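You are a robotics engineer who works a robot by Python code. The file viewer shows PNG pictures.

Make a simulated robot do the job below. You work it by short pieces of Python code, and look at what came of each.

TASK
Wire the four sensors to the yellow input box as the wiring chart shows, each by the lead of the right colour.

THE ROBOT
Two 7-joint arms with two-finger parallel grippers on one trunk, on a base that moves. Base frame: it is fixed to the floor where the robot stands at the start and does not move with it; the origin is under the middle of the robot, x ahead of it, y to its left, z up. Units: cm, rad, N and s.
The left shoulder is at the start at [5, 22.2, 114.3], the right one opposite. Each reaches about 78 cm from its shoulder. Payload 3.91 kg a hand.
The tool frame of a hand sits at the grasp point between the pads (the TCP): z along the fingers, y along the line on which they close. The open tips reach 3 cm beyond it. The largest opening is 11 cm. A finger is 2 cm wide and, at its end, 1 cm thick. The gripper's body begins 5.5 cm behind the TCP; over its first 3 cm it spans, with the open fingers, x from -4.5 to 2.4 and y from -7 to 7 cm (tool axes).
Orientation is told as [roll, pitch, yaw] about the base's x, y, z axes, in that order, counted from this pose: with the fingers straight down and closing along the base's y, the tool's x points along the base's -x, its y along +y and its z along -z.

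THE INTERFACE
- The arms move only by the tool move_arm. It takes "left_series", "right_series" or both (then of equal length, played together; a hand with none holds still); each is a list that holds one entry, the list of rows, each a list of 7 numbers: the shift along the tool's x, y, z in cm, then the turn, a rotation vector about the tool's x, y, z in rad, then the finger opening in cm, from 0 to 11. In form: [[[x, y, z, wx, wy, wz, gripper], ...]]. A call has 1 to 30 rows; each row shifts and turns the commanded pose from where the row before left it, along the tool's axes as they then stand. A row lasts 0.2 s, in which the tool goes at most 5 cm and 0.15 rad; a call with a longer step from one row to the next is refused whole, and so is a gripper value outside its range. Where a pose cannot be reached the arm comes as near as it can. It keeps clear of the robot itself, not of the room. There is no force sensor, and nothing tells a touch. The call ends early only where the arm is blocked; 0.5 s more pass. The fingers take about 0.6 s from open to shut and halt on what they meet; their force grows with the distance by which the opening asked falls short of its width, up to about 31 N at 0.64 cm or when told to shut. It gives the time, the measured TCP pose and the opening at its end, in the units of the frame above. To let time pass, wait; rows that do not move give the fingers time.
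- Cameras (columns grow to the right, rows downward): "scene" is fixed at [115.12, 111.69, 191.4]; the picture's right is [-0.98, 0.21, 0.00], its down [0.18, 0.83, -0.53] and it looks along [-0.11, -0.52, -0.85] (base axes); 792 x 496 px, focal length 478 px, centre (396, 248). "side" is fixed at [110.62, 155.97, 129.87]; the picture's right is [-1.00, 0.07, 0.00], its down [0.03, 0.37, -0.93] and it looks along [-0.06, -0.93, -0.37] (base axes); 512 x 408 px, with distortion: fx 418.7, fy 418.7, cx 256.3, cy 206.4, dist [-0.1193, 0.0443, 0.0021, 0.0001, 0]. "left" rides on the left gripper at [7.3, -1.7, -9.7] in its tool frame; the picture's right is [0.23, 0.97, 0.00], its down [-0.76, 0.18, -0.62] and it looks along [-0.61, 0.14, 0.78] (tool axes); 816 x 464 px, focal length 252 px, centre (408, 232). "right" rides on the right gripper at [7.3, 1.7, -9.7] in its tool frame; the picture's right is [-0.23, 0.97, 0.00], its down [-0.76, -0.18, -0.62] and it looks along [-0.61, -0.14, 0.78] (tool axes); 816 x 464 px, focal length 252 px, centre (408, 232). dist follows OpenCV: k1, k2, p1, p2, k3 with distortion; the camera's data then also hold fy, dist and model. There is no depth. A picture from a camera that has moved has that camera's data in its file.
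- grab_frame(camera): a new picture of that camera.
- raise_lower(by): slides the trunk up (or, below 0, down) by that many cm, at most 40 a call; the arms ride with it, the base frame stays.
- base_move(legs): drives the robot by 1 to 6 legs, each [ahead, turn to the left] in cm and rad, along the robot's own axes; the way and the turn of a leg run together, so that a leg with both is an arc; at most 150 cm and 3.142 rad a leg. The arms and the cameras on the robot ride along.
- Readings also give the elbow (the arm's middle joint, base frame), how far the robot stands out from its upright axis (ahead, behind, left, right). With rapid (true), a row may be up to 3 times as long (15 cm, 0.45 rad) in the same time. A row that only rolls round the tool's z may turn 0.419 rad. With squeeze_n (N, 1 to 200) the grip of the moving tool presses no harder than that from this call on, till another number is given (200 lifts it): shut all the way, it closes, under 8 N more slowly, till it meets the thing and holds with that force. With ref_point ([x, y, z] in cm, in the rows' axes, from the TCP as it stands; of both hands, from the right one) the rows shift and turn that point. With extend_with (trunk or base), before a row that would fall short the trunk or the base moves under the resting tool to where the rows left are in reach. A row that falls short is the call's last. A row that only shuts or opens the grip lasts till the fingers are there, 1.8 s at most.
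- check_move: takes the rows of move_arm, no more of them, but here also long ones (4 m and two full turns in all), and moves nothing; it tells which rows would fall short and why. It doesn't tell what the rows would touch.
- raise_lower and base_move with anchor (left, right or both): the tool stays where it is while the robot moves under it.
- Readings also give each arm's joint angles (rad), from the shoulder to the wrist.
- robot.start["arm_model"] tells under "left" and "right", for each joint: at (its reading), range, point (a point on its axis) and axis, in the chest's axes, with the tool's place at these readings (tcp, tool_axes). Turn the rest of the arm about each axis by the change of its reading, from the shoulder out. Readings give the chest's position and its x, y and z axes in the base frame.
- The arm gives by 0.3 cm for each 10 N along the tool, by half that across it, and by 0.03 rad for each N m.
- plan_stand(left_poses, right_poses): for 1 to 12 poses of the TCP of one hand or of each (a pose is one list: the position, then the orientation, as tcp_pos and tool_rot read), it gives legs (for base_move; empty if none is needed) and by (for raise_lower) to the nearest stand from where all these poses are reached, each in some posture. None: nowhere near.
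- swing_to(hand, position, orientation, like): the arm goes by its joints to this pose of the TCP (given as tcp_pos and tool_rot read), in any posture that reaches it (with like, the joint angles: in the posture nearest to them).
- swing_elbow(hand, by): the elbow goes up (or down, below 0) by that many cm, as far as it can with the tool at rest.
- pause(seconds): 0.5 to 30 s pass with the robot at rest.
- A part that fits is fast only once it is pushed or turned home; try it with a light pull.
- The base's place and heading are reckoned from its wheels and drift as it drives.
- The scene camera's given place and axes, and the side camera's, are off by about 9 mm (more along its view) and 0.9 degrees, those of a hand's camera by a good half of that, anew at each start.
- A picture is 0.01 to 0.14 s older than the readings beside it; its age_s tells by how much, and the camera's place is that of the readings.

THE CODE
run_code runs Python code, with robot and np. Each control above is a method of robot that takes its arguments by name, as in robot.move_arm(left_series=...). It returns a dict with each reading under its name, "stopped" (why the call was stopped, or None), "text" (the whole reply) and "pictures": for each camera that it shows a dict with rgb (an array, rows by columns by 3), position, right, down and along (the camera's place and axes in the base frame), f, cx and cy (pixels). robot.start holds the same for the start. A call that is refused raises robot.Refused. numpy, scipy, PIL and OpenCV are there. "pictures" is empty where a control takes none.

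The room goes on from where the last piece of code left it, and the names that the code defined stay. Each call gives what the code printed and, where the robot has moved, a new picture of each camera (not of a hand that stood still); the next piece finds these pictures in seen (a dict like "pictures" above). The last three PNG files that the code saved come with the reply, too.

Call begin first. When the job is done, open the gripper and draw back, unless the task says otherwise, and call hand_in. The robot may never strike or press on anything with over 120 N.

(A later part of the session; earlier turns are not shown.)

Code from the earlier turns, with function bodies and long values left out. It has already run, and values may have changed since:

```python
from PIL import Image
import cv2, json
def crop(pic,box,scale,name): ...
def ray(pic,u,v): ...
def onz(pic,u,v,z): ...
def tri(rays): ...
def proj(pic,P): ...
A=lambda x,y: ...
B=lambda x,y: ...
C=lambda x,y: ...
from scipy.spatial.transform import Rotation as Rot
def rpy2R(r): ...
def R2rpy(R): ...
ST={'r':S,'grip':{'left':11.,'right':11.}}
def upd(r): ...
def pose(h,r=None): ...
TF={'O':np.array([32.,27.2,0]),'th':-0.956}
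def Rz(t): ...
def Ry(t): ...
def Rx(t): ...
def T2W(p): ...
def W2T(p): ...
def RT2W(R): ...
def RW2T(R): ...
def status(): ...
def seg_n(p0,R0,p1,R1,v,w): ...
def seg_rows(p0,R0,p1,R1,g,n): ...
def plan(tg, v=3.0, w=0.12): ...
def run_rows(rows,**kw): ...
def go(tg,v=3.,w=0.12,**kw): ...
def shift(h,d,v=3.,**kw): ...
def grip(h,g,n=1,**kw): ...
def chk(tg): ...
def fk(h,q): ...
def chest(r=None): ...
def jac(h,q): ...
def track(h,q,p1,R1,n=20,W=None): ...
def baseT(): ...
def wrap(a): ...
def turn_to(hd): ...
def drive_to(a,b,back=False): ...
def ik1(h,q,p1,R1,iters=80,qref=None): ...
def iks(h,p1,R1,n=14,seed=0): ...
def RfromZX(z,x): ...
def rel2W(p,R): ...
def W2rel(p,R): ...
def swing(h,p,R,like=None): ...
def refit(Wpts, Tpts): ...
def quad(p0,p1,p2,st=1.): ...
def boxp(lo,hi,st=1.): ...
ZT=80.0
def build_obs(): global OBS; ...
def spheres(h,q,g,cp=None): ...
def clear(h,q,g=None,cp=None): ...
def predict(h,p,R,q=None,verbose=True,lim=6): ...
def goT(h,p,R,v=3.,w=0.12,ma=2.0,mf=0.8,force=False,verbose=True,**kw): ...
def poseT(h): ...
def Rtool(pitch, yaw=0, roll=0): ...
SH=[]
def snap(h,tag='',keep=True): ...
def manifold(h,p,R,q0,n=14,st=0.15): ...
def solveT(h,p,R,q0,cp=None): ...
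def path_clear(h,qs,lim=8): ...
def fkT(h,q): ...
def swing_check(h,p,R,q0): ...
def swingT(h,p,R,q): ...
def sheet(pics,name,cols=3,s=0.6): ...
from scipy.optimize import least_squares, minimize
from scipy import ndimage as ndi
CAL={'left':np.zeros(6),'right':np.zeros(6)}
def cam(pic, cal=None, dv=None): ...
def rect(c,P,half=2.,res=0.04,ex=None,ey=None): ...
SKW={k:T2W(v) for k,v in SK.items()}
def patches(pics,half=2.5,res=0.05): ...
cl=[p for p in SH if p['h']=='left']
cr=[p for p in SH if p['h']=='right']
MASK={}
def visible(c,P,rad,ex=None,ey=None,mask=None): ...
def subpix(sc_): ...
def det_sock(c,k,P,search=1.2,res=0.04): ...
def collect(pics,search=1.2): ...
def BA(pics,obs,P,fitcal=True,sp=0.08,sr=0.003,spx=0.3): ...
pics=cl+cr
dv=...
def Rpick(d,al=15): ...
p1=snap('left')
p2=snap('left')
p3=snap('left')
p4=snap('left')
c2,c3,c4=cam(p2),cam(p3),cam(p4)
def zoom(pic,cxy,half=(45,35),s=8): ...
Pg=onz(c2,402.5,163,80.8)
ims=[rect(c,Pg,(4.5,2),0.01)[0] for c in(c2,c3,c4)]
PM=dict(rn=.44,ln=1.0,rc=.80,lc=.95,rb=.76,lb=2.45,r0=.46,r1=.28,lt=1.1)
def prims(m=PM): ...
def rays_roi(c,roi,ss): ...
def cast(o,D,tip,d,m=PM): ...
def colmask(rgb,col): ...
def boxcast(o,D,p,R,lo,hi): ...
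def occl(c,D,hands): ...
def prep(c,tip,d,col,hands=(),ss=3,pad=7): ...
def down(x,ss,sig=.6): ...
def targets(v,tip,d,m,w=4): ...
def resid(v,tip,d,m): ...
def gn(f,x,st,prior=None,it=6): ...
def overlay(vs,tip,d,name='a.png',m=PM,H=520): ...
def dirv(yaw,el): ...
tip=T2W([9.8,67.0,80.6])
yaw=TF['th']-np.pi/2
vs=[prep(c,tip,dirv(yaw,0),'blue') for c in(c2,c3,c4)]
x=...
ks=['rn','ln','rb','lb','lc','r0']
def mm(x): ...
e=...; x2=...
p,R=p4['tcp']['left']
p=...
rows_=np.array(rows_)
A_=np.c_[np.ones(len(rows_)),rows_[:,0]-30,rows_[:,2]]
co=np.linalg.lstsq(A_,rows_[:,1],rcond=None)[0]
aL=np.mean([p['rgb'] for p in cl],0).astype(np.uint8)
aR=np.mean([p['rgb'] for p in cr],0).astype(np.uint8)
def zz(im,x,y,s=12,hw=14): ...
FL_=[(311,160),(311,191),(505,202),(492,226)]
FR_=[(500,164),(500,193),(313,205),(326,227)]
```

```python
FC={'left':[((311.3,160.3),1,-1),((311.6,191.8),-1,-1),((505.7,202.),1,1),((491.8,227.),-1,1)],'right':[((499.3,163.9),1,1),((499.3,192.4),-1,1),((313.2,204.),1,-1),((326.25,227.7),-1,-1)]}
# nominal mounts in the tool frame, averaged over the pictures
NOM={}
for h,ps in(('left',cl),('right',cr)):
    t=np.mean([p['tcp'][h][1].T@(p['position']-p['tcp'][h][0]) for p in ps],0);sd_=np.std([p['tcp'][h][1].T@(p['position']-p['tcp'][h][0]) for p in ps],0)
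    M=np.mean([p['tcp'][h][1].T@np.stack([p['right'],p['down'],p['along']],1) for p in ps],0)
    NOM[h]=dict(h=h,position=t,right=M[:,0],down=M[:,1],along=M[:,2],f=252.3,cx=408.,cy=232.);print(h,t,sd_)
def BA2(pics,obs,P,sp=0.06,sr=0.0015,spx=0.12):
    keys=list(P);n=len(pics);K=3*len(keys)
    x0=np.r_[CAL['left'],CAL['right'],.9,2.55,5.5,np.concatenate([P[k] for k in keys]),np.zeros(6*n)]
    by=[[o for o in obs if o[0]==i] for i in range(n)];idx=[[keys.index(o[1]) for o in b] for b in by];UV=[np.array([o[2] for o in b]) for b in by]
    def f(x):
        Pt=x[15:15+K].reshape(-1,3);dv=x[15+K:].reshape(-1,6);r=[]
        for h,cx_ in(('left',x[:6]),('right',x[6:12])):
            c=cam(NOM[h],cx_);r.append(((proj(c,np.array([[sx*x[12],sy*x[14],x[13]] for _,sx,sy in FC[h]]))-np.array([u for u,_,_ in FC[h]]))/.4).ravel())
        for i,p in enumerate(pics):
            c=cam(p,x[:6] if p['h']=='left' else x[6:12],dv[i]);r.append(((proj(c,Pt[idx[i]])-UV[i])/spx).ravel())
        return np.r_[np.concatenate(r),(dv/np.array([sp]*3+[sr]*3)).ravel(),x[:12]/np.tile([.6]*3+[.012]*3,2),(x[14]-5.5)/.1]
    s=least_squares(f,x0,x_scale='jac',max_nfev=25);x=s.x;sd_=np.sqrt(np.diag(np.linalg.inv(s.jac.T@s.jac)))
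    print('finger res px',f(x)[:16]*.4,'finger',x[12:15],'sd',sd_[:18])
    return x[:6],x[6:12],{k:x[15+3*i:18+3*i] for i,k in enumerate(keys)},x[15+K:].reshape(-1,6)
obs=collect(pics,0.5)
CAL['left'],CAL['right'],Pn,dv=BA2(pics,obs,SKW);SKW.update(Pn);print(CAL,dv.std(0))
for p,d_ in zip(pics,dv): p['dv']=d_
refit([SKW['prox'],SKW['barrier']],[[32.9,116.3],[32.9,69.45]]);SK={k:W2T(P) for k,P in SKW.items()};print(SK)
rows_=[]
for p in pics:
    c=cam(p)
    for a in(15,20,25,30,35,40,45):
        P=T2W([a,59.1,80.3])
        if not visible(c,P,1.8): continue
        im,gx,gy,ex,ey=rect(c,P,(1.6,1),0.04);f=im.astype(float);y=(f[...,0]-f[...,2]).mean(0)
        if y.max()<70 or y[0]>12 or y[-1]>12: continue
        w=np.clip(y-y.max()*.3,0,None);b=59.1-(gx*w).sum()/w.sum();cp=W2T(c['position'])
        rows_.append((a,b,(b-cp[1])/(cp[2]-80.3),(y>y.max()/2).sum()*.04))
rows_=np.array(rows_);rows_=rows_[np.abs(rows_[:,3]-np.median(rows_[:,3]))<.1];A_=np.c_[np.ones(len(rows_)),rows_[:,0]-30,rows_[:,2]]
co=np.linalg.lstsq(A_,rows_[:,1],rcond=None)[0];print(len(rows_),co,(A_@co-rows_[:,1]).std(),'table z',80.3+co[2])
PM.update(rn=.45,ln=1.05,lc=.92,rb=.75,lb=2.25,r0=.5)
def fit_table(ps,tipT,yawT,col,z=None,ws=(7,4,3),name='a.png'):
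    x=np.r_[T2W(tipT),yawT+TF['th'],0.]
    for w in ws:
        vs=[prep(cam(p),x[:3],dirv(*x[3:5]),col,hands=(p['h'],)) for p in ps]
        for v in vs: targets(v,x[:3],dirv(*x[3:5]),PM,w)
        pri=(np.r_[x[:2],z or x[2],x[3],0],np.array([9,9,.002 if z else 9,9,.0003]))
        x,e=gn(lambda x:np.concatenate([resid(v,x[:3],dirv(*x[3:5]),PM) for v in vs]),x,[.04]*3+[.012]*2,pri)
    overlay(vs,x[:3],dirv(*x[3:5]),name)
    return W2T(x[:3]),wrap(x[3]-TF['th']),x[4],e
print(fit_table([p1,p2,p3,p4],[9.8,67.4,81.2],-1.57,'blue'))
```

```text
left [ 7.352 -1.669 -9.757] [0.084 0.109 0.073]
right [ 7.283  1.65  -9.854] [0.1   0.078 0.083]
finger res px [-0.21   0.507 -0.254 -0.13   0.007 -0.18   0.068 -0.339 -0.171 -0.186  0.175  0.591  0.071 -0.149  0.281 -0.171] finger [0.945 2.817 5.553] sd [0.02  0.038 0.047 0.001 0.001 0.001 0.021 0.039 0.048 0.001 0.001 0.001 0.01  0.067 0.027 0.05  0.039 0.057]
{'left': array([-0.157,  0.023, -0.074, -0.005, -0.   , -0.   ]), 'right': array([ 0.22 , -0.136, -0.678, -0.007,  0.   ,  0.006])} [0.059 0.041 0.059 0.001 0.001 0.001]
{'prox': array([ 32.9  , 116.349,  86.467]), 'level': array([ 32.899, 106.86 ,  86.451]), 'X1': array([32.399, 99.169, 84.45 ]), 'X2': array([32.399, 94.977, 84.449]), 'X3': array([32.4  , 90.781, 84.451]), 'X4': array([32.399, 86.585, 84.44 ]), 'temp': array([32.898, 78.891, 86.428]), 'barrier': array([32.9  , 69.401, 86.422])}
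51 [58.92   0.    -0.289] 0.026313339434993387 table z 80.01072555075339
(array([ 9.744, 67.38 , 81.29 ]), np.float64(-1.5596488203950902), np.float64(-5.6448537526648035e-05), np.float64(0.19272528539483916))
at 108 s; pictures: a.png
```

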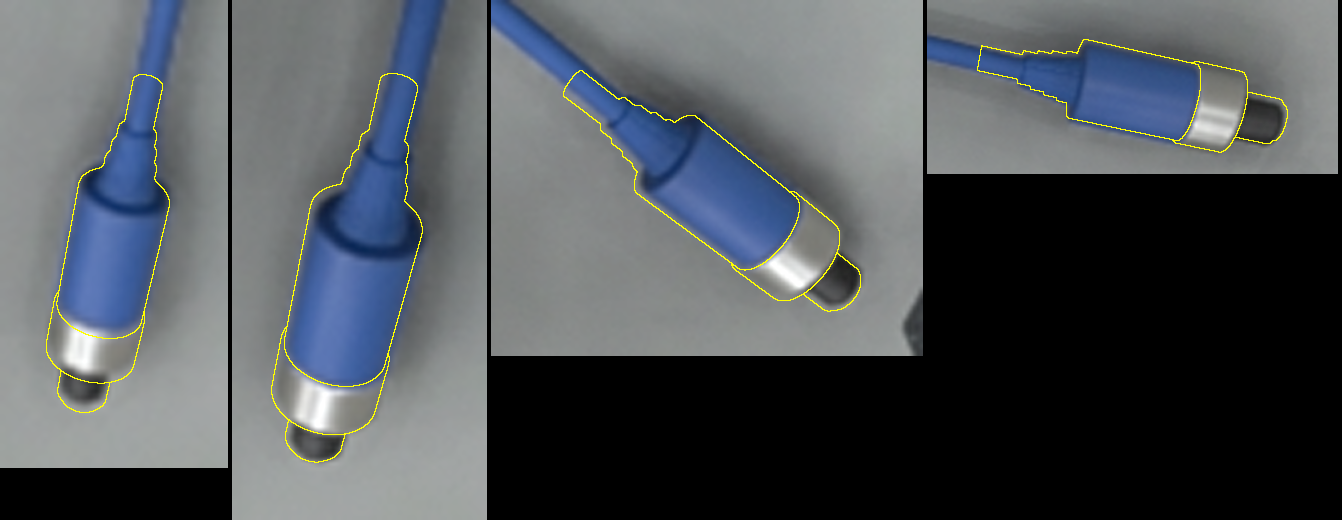

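```python
def vis_views(ps,PT):
    return [p for p in ps if visible(cam(p),T2W(PT),2.5)]
v1=vis_views(pics,[9.8,70,81]);print([(p['h'],W2T(p['position'])) for p in v1])
print(fit_table(v1,[9.8,67.4,81.1],-1.57,'blue',name='a.png'))
v2=vis_views(pics,[9.5,115.5,81]);print([(p['h'],W2T(p['position'])) for p in v2])
print(fit_table(v2,[9.6,118.2,81.],1.57,'blue',name='b.png'))
```

```text
[('left', array([ 25.101, 112.259, 108.16 ])), ('left', array([ 29.185, 100.717, 107.81 ])), ('left', array([ 24.786,  91.158, 108.22 ])), ('right', array([ 19.828,  87.468, 115.04 ]))]
(array([ 9.714, 67.327, 80.862]), np.float64(-1.550583003697224), np.float64(-3.0446375757299197e-05), np.float64(0.11461192291586092))
[('right', array([ 28.845,  87.113, 108.41 ])), ('right', array([ 24.743,  95.477, 108.   ])), ('right', array([ 26.147,  75.908, 109.05 ]))]
(array([  9.388, 119.342,  80.873]), np.float64(1.5592108312219297), np.float64(-2.1977837869725424e-05), np.float64(0.10626029933705736))
at 108 s; pictures: a.png, b.png
```

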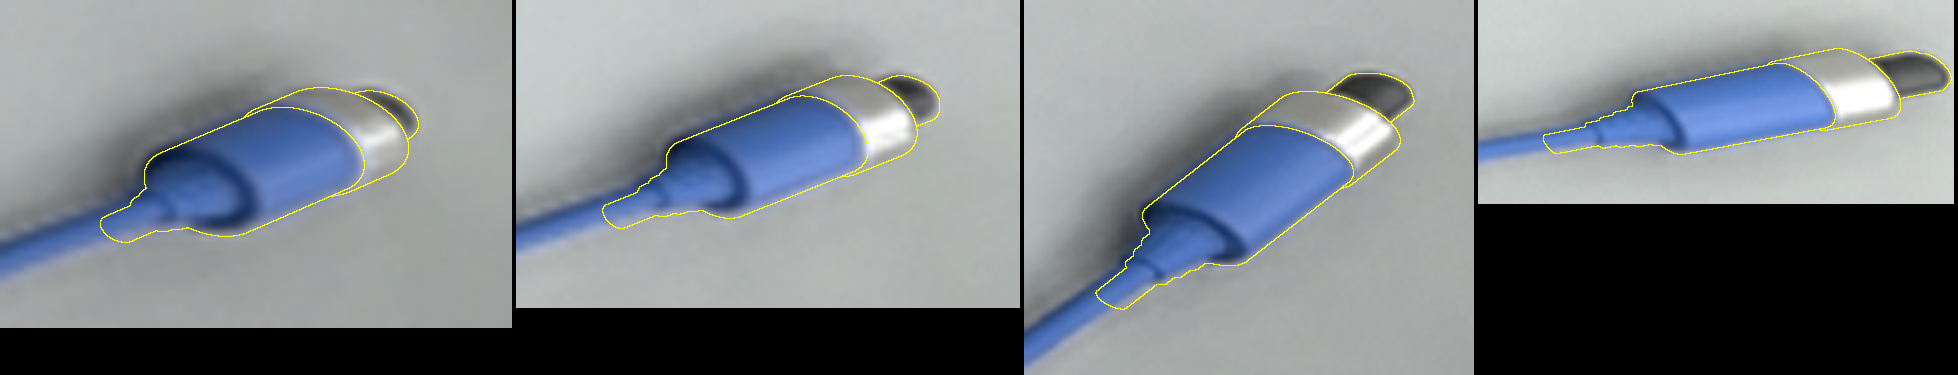

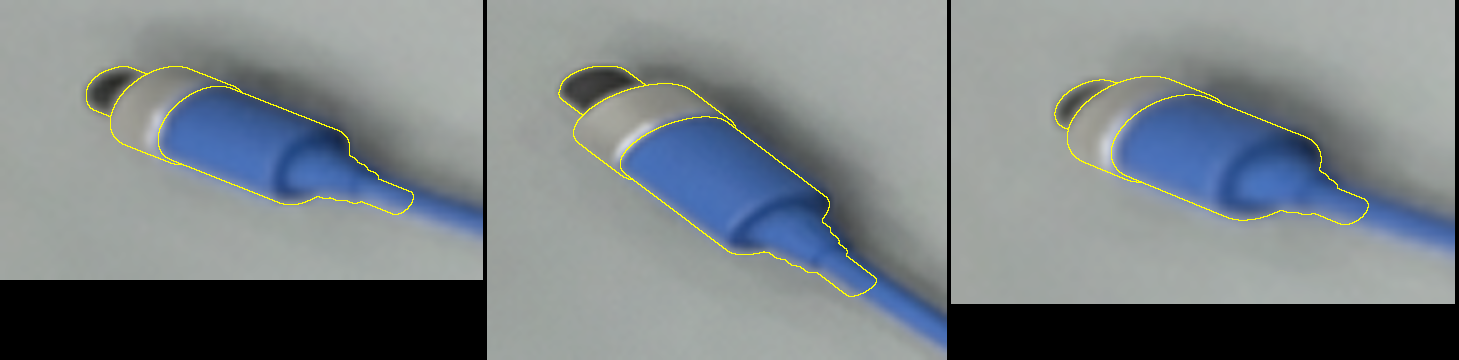

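```python
ZP=80.82;FT=2.82
ks=['rn','ln','rb','lb','lc','r0'];ps=[p2,p3,p4]
x=np.r_[np.tile(T2W([9.72,67.35,0])[:2],3),TF['th']-1.56,[PM[k] for k in ks]]
def unp(x): return [np.r_[x[2*i:2*i+2],ZP] for i in range(3)],dirv(x[6],0),{**PM,**dict(zip(ks,x[7:]))}
for w in(6,4,3):
    tp,d,m=unp(x);vs=[prep(cam(p),t,d,'blue') for p,t in zip(ps,tp)]
    for v,t in zip(vs,tp): targets(v,t,d,m,w)
    def f(x):
        tp,d,m=unp(x);return np.concatenate([resid(v,t,d,m) for v,t in zip(vs,tp)])
    x,e=gn(f,x,[.04]*6+[.012]+[.03]*6)
tp,d,m=unp(x);print([W2T(t) for t in tp],x[6]-TF['th'],{k:round(float(v),3) for k,v in m.items()},e)
PM.update(m)
def snap(h,tag='',keep=True):
    r=robot.grab_frame(camera=h);pic=dict(r['pictures'][h]);pic['h']=h;pic['tag']=tag;rr=ST['r']
    if h in('left','right'):
        pic['tcp']={k:pose(k,rr) for k in('left','right')};pic['g']={k:rr[k+'_grip_width'] for k in('left','right')}
        # the picture's place and the TCP reading carry separate noise: average them
        p,R=pic['tcp'][h];n=NOM[h];M=np.stack([pic['right'],pic['down'],pic['along']],1);Mn=np.stack([n['right'],n['down'],n['along']],1)
        R2=Rot.from_matrix([R,M@np.linalg.inv(Mn)]).mean().as_matrix()
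        p2_=(p+np.array(pic['position'])-R2@n['position'])/2
        pic['raw']=(p,R,np.array(pic['position']),M)
        pic['tcp'][h]=(p2_,R2);pic['position']=p2_+R2@n['position'];M=R2@Mn;pic.update(right=M[:,0],down=M[:,1],along=M[:,2])
    if keep: SH.append(pic)
    return pic
def wait(t=.6): return upd(robot.pause(seconds=t))
def grasp_pose(tip,yaw,al=8,s=3.15,clr=0.1,up=0.):
    d=np.array([np.cos(yaw),np.sin(yaw),0]);R=Rpick(d,al);a=np.radians(al)
    z=ZT+FT*np.cos(a)+.945*np.sin(a)+clr;G=np.array([tip[0],tip[1],ZP])-d*s
    p=G-R[:,2]*(z-ZP)/np.cos(a);return p+[0,0,up],R
tipB,yawB=[9.72,67.35],-1.556
goT('left',[9,72,88],Rpick([-.5,-1],5))
ST['grip']['left']=4.5
goT('left',*grasp_pose(tipB,yawB,up=2.5));
for i in range(4):
    print(poseT('left')[0],ST['r']['t']);wait(.5)
p5=snap('left');print(grasp_pose(tipB,yawB,up=2.5)[0])
print(fit_table([p5],[*tipB,ZP],yawB,'blue',z=ZP))
```

```text
[array([ 9.852, 66.917, 80.82 ]), array([ 9.66 , 67.093, 80.82 ]), array([ 9.57 , 67.211, 80.82 ])] -1.5553211025679663 {'rn': 0.465, 'ln': 1.055, 'rc': 0.8, 'lc': 0.93, 'rb': 0.775, 'lb': 2.165, 'r0': 0.525, 'r1': 0.28, 'lt': 1.1} 0.10047327044732003
left pred q [ 0.943 -0.04  -1.439  1.495  0.978 -1.583 -0.575] err 0.0 {'table/fing': 2.4, 'sign/fing': 5.5}
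left pred q [ 0.835 -0.05  -1.393  1.443  0.836 -1.51  -0.169] err 0.0 {'table/fing': 2.5}
[ 9.72  70.756 85.67 ] 112.0
[ 9.706 70.754 85.69 ] 112.5
[ 9.712 70.762 85.69 ] 113.0
[ 9.718 70.77  85.69 ] 113.5
[ 9.669 70.809 85.524]
(array([ 9.769, 67.096, 80.82 ]), np.float64(-1.563979354359383), np.float64(-5.750189302234847e-06), np.float64(0.10204730635054189))
at 114 s; pictures: scene, left, side, a.png
```

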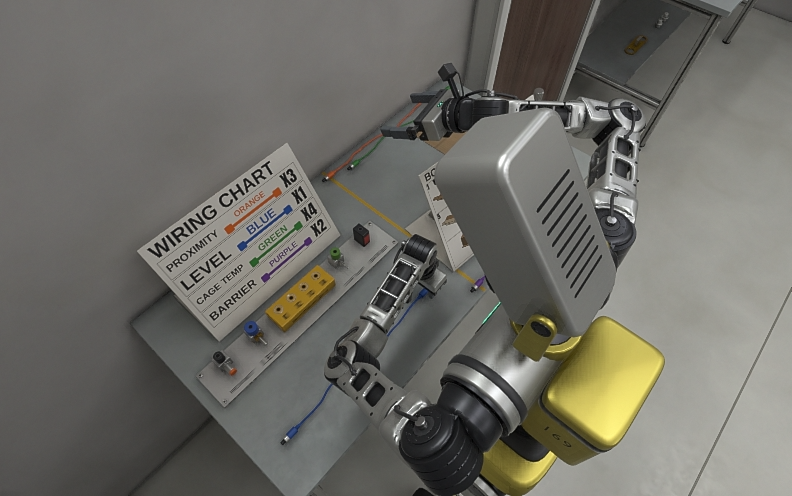

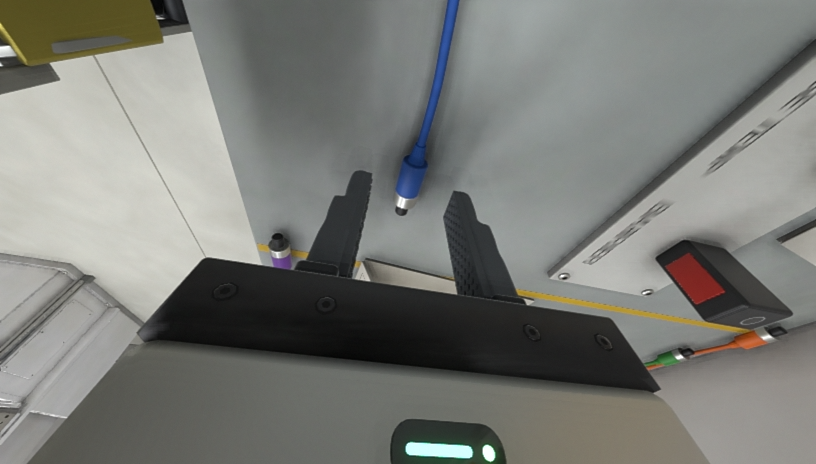

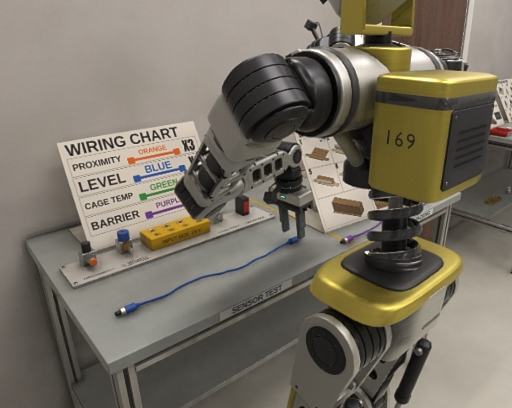

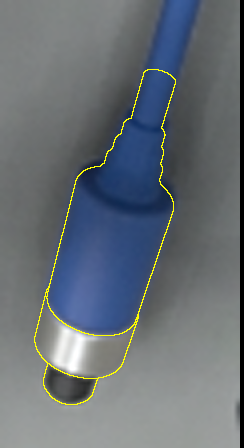

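```python
SCR={'sFR':[25.9,63.6,80.8],'sBR':[36,63.6,80.8],'sFL':[25.9,121.5,80.8],'sBL':[36,121.5,80.8]}
ims=[]
for k,P in SCR.items():
    row=[rect(cam(p),T2W(P),1.5,0.03)[0] for p in pics+[p1,p2,p3,p4,p5] if visible(cam(p),T2W(P),.8)]
    row=row[-16:];row+= [row[0]*0]*(16-len(row));ims.append(np.hstack(row))
row=[rect(cam(p),SKW['barrier'],1.5,0.03)[0] for p in [p1,p2,p3,p4,p5]];row+=[row[0]*0]*11;ims.append(np.hstack(row))
Image.fromarray(np.vstack(ims)).save('a.png')
for p in [p1,p2,p5]:
    c=cam(p);Q,v=det_sock(c,'barrier',SKW['barrier']);print(W2T(Q),v,W2T(c['position']))
```

```text
[32.924 69.232 86.422] 0.8772828 [  8.552  85.522 103.702]
[33.399 68.97  86.422] 0.8648863 [ 8.479 81.48  95.652]
[33.379 69.118 86.422] 0.8744966 [ 7.824 79.305 94.459]
at 114 s; pictures: a.png
```

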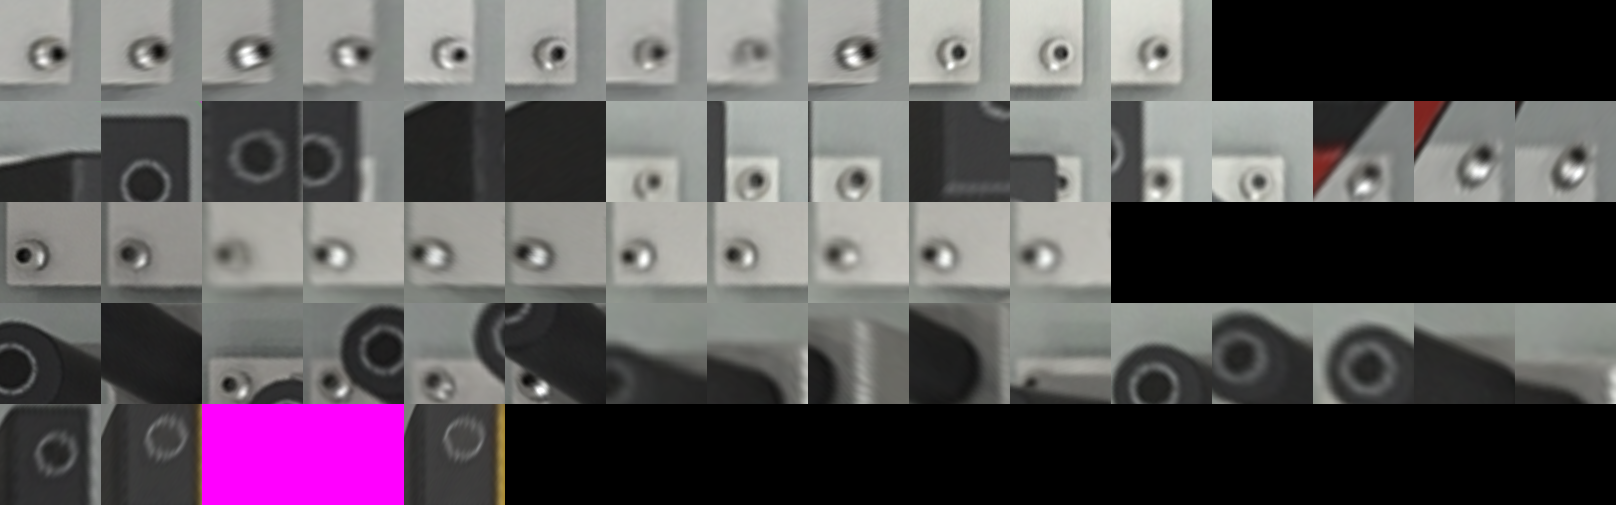

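```python
def rel(h,dT,n=None,v=1.5,rot=None,**kw):
    # pure relative step in table axes, from the commanded pose
    p,R=pose(h);d=Rz(TF['th'])@np.array(dT,float);R1=R if rot is None else Rot.from_rotvec(Rz(TF['th'])@np.array(rot,float)).as_matrix()@R
    n=n or seg_n(p,R,p+d,R1,v,.1)
    r=run_rows({h:seg_rows(p,R,p+d,R1,ST['grip'][h],n)},**kw)
    return r
rel('left',[0.05,-0.1,-2.45],v=.8);print(poseT('left')[0])
p6=snap('left')
grip('left',0);print(poseT('left')[0],ST['r']['left_grip_width'])
p7=snap('left')
rel('left',[0,0,3],v=1);print(poseT('left')[0],ST['r']['left_grip_width'])
p8=snap('left')
sheet([p['rgb'][120:300,330:490] for p in(p6,p7,p8)],'a.png',3,3.5)
```

```text
[ 9.805 70.603 83.16 ]
[ 9.799 70.595 83.16 ] 1.46
[ 9.87  70.704 86.25 ] 1.46
at 117 s; pictures: scene, left, side, a.png
```

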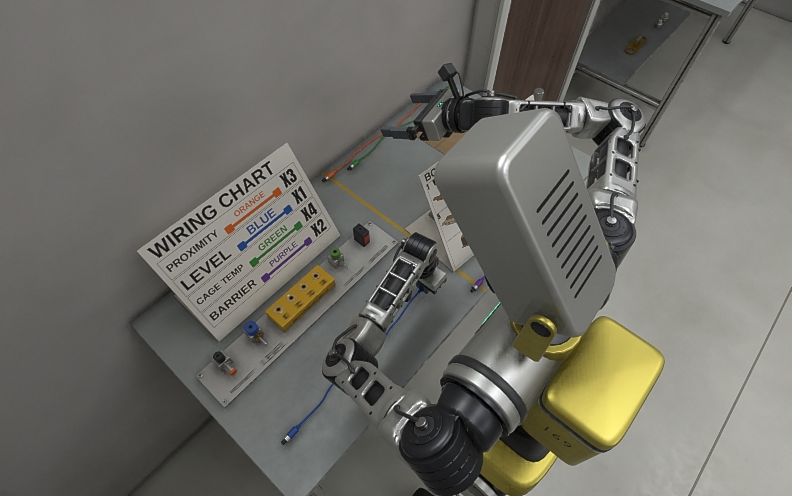

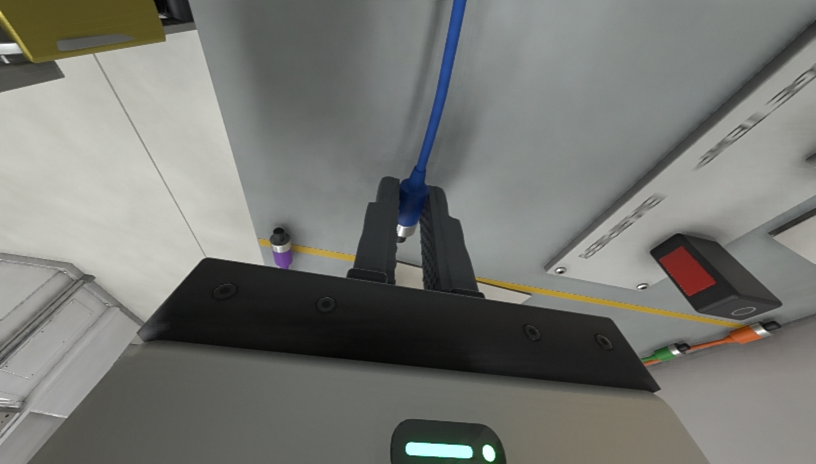

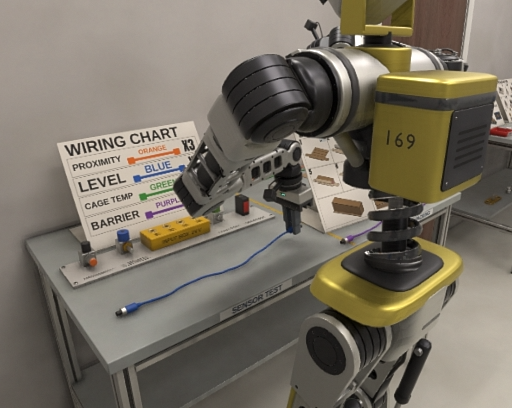

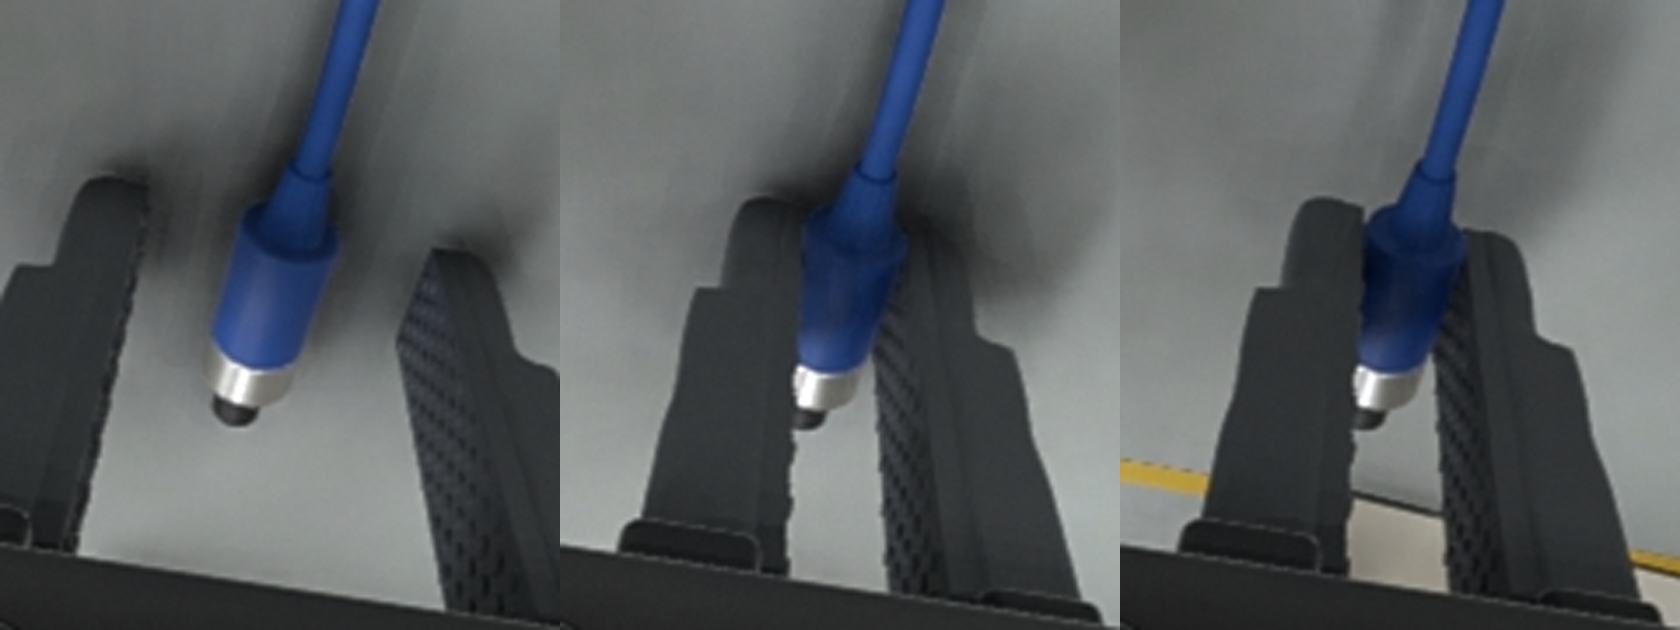

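```python
goT('left',[13,74,94],Rpick([0,-1],15))
goT('left',[22,86,97],Rtool(25,-25,20))
goT('left',[30.1,99.2,93],Rtool(8,0,0));status()
```

```text
left pred q [ 0.941  0.097 -1.231  1.646  0.999 -1.577 -0.217] err 0.0 {'table/fing': 3.9}
left pred q [ 1.551  0.471 -2.238  2.066 -0.144 -1.1   -1.47 ] err 0.0 {}
left pred q [ 1.225  0.61  -2.098  1.705 -0.501 -1.291 -0.942] err 0.0 {}
left W [132.97  57.84  92.87] T [30.005 99.037 92.87 ] rpy [0.023 1.439 2.24 ] g 1.46 elbowT [  3.907 120.638 112.84 ] q [ 1.21   0.609 -2.084  1.702 -0.517 -1.29  -0.944]
right W [ 98.38  35.27 121.97] T [ 27.012  57.843 121.97 ] rpy [-0.006  1.137  2.388] g 10.95 elbowT [ -7.378  32.859 123.14 ] q [ 1.527  1.251 -1.257  2.192  0.864 -1.016 -2.19 ]
base [86.96, 91.37, -0.907] T [-24.543  82.737] 0.013 chest z 122.98 out [57.4, 29.3, 45.0, 56.4] t 125.0
at 125 s; pictures: scene, left, side
```

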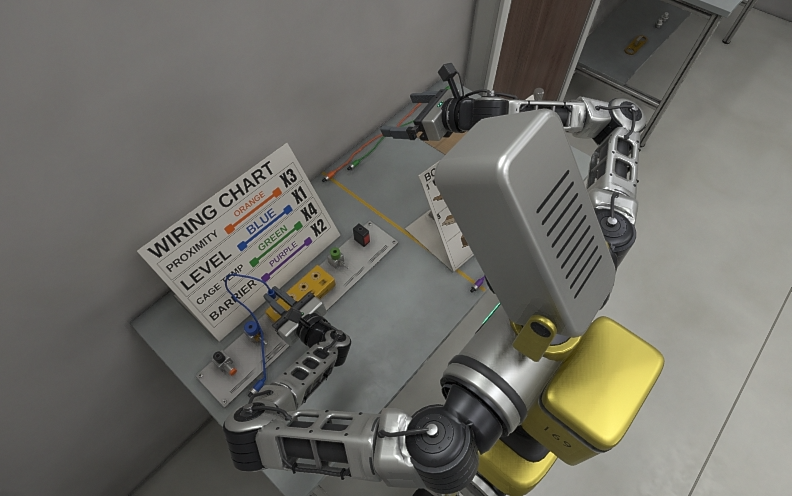

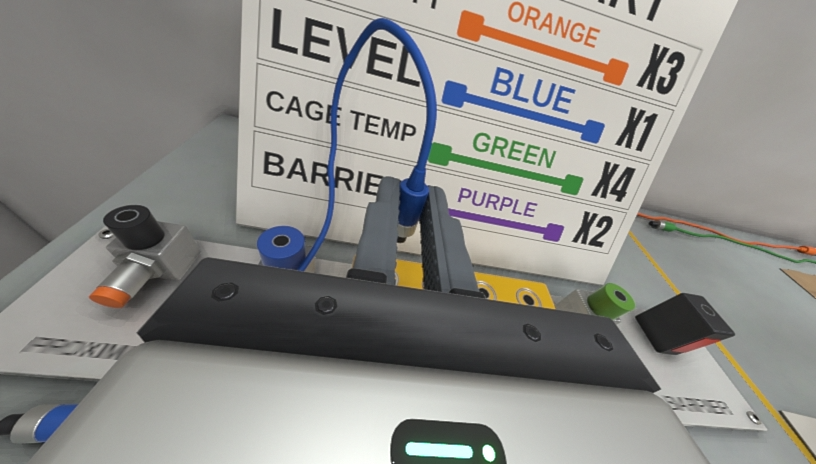

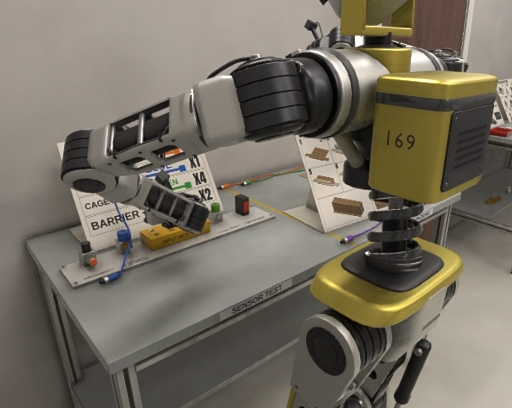

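```python
goT('left',[30.1,99.17,89.0],Rtool(8,0,0),v=1.5)
goT('right',[25,78,118],Rtool(20,20))
goT('right',[25,80,104],Rtool(20,30))
goT('right',[28,81,92],Rtool(14,35));wait(.5)
status();pl_=snap('left');pr_=snap('right')
print(proj(cam(pr_),SKW['X1']))
crop(pr_,(200,100,400,260),6,'a.png');crop(pl_,(330,150,490,300),6,'b.png')
```

```text
left pred q [ 1.135  0.553 -2.099  1.576 -0.56  -1.279 -0.877] err 0.0 {'table/body': 5.3, 'box/fing': 3.1, 'box/body': 4.9, 'sensors/fing': 4.7, 'sensors/body': 3.8}
right pred q [ 1.428  0.68  -1.376  2.229  0.396 -1.276 -1.852] err 0.0 {}
  off right [-0.36  0.27 -0.04] 0.01
right pred q [ 1.111  0.697 -1.529  2.088 -0.022 -0.907 -1.795] err 0.0 {}
right pred q [ 0.763  0.572 -1.423  1.65  -0.629 -0.494 -1.522] err 0.0 {'sign/fore': 4.7, 'sensors/fing': 3.8, 'sensors/body': 5.6, 'other/': 4.3}
  off right [-0.024 -0.32  -0.11 ] 0.003
left W [133.14  57.61  89.17] T [30.291 99.033 89.17 ] rpy [-0.008  1.427  2.213] g 1.46 elbowT [  4.217 119.296 111.42 ] q [ 1.143  0.548 -2.107  1.573 -0.55  -1.276 -0.874]
right W [117.36  48.2   91.91] T [28.22  80.777 91.91 ] rpy [-0.007  1.323  2.825] g 10.95 elbowT [ -0.757  46.03  104.82 ] q [ 0.761  0.576 -1.414  1.644 -0.623 -0.485 -1.525]
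base [86.96, 91.37, -0.907] T [-24.543  82.737] 0.013 chest z 123.3 out [58.5, 29.3, 43.6, 43.3] t 131.3
[307.173 191.017]
at 131 s; pictures: scene, right, left, side, a.png, b.png
```

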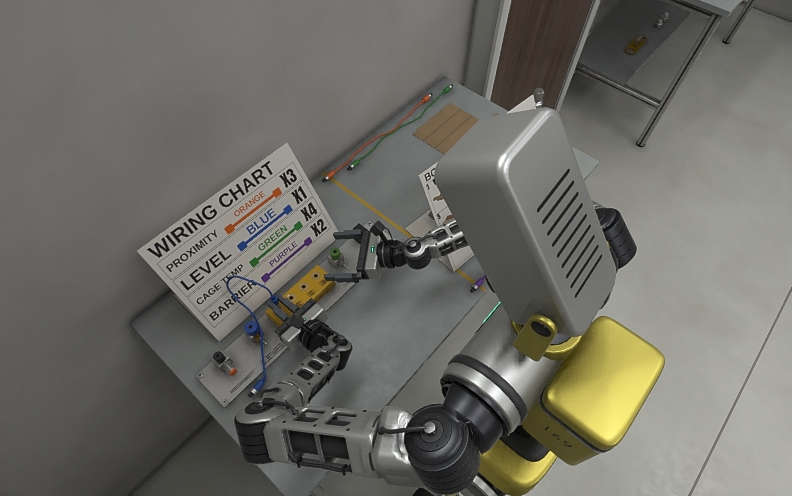

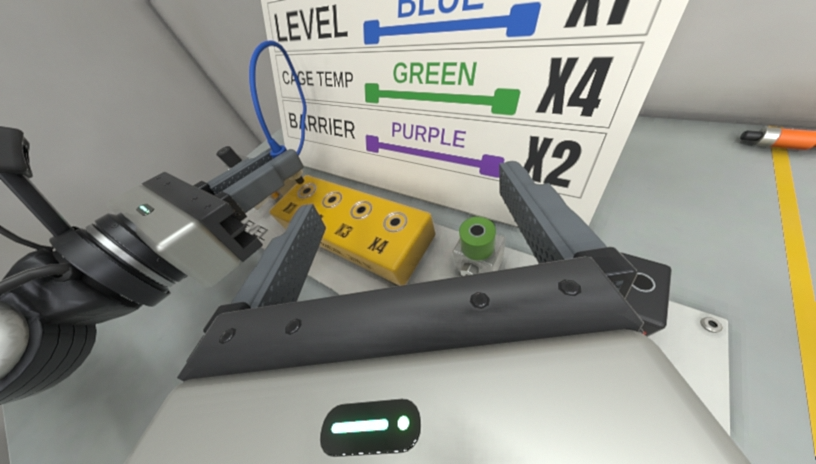

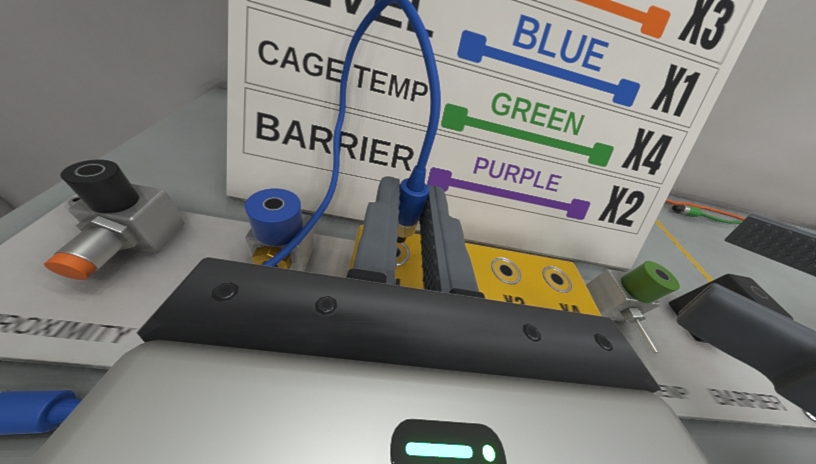

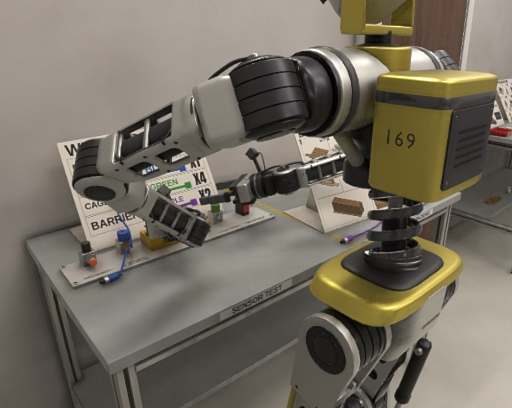

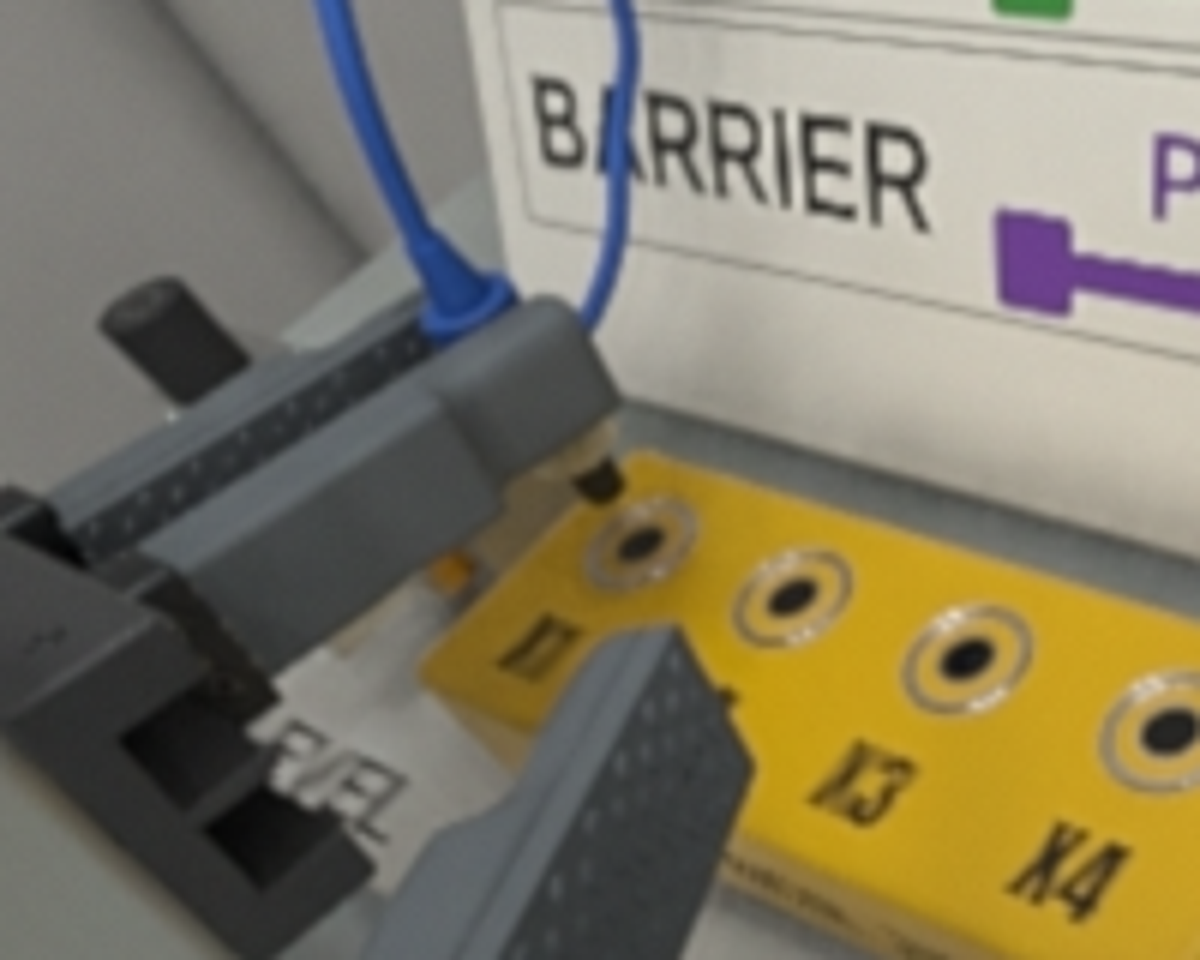

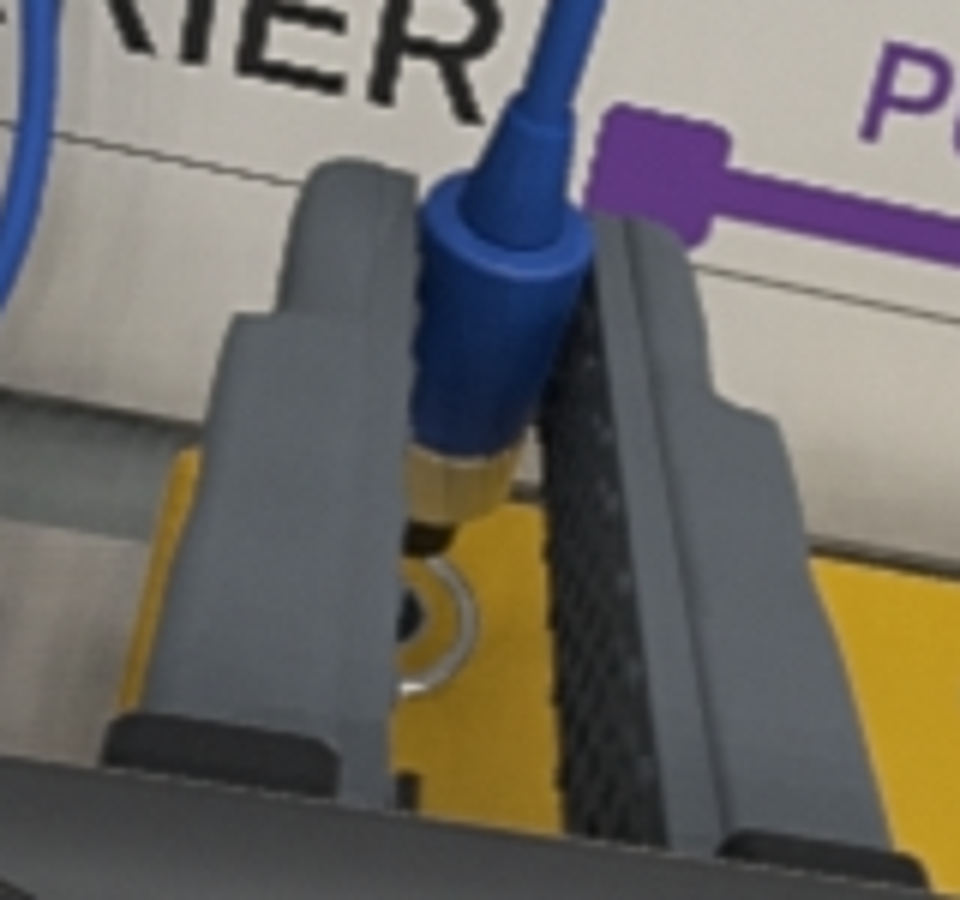

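```python
def squares(p,col):
    x=colmask(p['rgb'],col);m=(x>(28 if col!='orange' else 70)).astype(np.uint8)
    return m
# rough plane from the purple and green squares
def chart_rect(c,CP,res=0.06):
    O,ex,ey=CP;return rect(c,O,(21.,15.),res,ex,ey)
O=T2W([46.5,93,93.3]);ex=Rz(TF['th'])@np.array([0,-1.,0]);ey=-Rz(TF['th'])@np.array([14.5,0,27.]);ey/=np.linalg.norm(ey);CP=(O,ex,ey)
def sq_obs(p,CP):
    c=cam(p);im,gx,gy,_,_=chart_rect(c,CP);out={}
    for col in('purple','green','blue','orange'):
        x=colmask(im,col);m=((x>(25 if col!='orange' else 60))&(x<200)).astype(np.uint8)
        if col=='blue': m&=(colmask(im,'purple')<30).astype(np.uint8)&(im[...,1]>im[...,0])
        if col=='purple': m&=(im[...,0]>im[...,1]+10)&(im[...,2]>im[...,1]+10)
        if col=='orange': m&=(im[...,1]<.66*im[...,0])
        m=cv2.morphologyEx(m,cv2.MORPH_OPEN,np.ones((24,24),np.uint8));n,lb,st,ce=cv2.connectedComponentsWithStats(m)
        for i in range(1,n):
            w,h=st[i,2]*.06,st[i,3]*.06
            if 1.9<w<2.9 and 1.9<h<2.9:
                X,Y=gx[0]+ce[i,0]*.06,gy[0]+ce[i,1]*.06;P=CP[0]+X*CP[1]+Y*CP[2]
                if visible(c,P,1.8,CP[1],CP[2]) and Y<11: out[col+('L' if X<5 else 'R')]=ray(c,*proj(c,P))
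    return out
for it in range(2):
    oo=[sq_obs(p,CP) for p in pics];Q=[]
    for k in sorted({k for o in oo for k in o}):
        rs=[o[k] for o in oo if k in o]
        if len(rs)>=4:
            P,e=tri(rs);rs=[r for r,x in zip(rs,e) if x<max(.1,2*np.median(e))];P,e=tri(rs);Q.append(P);print(k,len(rs),W2T(P),round(np.mean(e),3))
    Q=np.array(Q);QT=np.array([W2T(q) for q in Q]);co=np.linalg.lstsq(np.c_[np.ones(len(Q)),QT[:,1]-93,QT[:,2]-93.3],QT[:,0],rcond=None)[0];print(co)
    O=T2W([co[0],93,93.3]);ex=Rz(TF['th'])@np.array([-co[1],-1.,0]);ex/=np.linalg.norm(ex);ey=-Rz(TF['th'])@np.array([co[2],0,1.]);ey-=ex*(ex@ey);ey/=np.linalg.norm(ey);CP=(O,ex,ey)
stack=[]
for p in pics:
    c=cam(p);im=chart_rect(c,CP)[0].astype(np.float32)
    cm=dict(c);cm['rgb']=np.repeat((1-cv2.dilate(MASK[p['h']],np.ones((7,7),np.uint8)))[...,None]*200,3,2).astype(np.uint8);ok=chart_rect(cm,CP)[0][...,1]>195
    g=im.mean(2);ok=cv2.erode(ok.astype(np.uint8),np.ones((9,9),np.uint8))>0
    if ok.sum()<5000: continue
    g/=np.percentile(g[ok],70);g[~ok]=np.nan;stack.append(g)
import warnings;warnings.simplefilter('ignore')
TEX=np.nan_to_num(np.nanmedian(stack,0),nan=1.).astype(np.float32);Image.fromarray(np.clip(TEX*200,0,255).astype(np.uint8)).resize((1400,1000)).save('a.png')
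```

```text
blueL 8 [46.575 95.519 94.331] 0.014
blueR 8 [46.568 80.851 94.334] 0.018
greenL 16 [43.892 95.522 89.66 ] 0.011
greenR 15 [43.876 80.853 89.657] 0.015
purpleL 20 [41.189 95.53  85.   ] 0.013
purpleR 19 [41.192 80.855 84.976] 0.015
[45.979  0.     0.576]
blueL 8 [46.578 95.519 94.339] 0.003
blueR 8 [46.576 80.845 94.341] 0.017
greenL 16 [43.886 95.521 89.664] 0.006
greenR 15 [43.882 80.851 89.659] 0.012
purpleL 4 [41.156 95.528 85.056] 0.01
purpleR 4 [41.215 80.83  84.943] 0.019
[45.966 -0.003  0.577]
at 131 s; pictures: a.png
```

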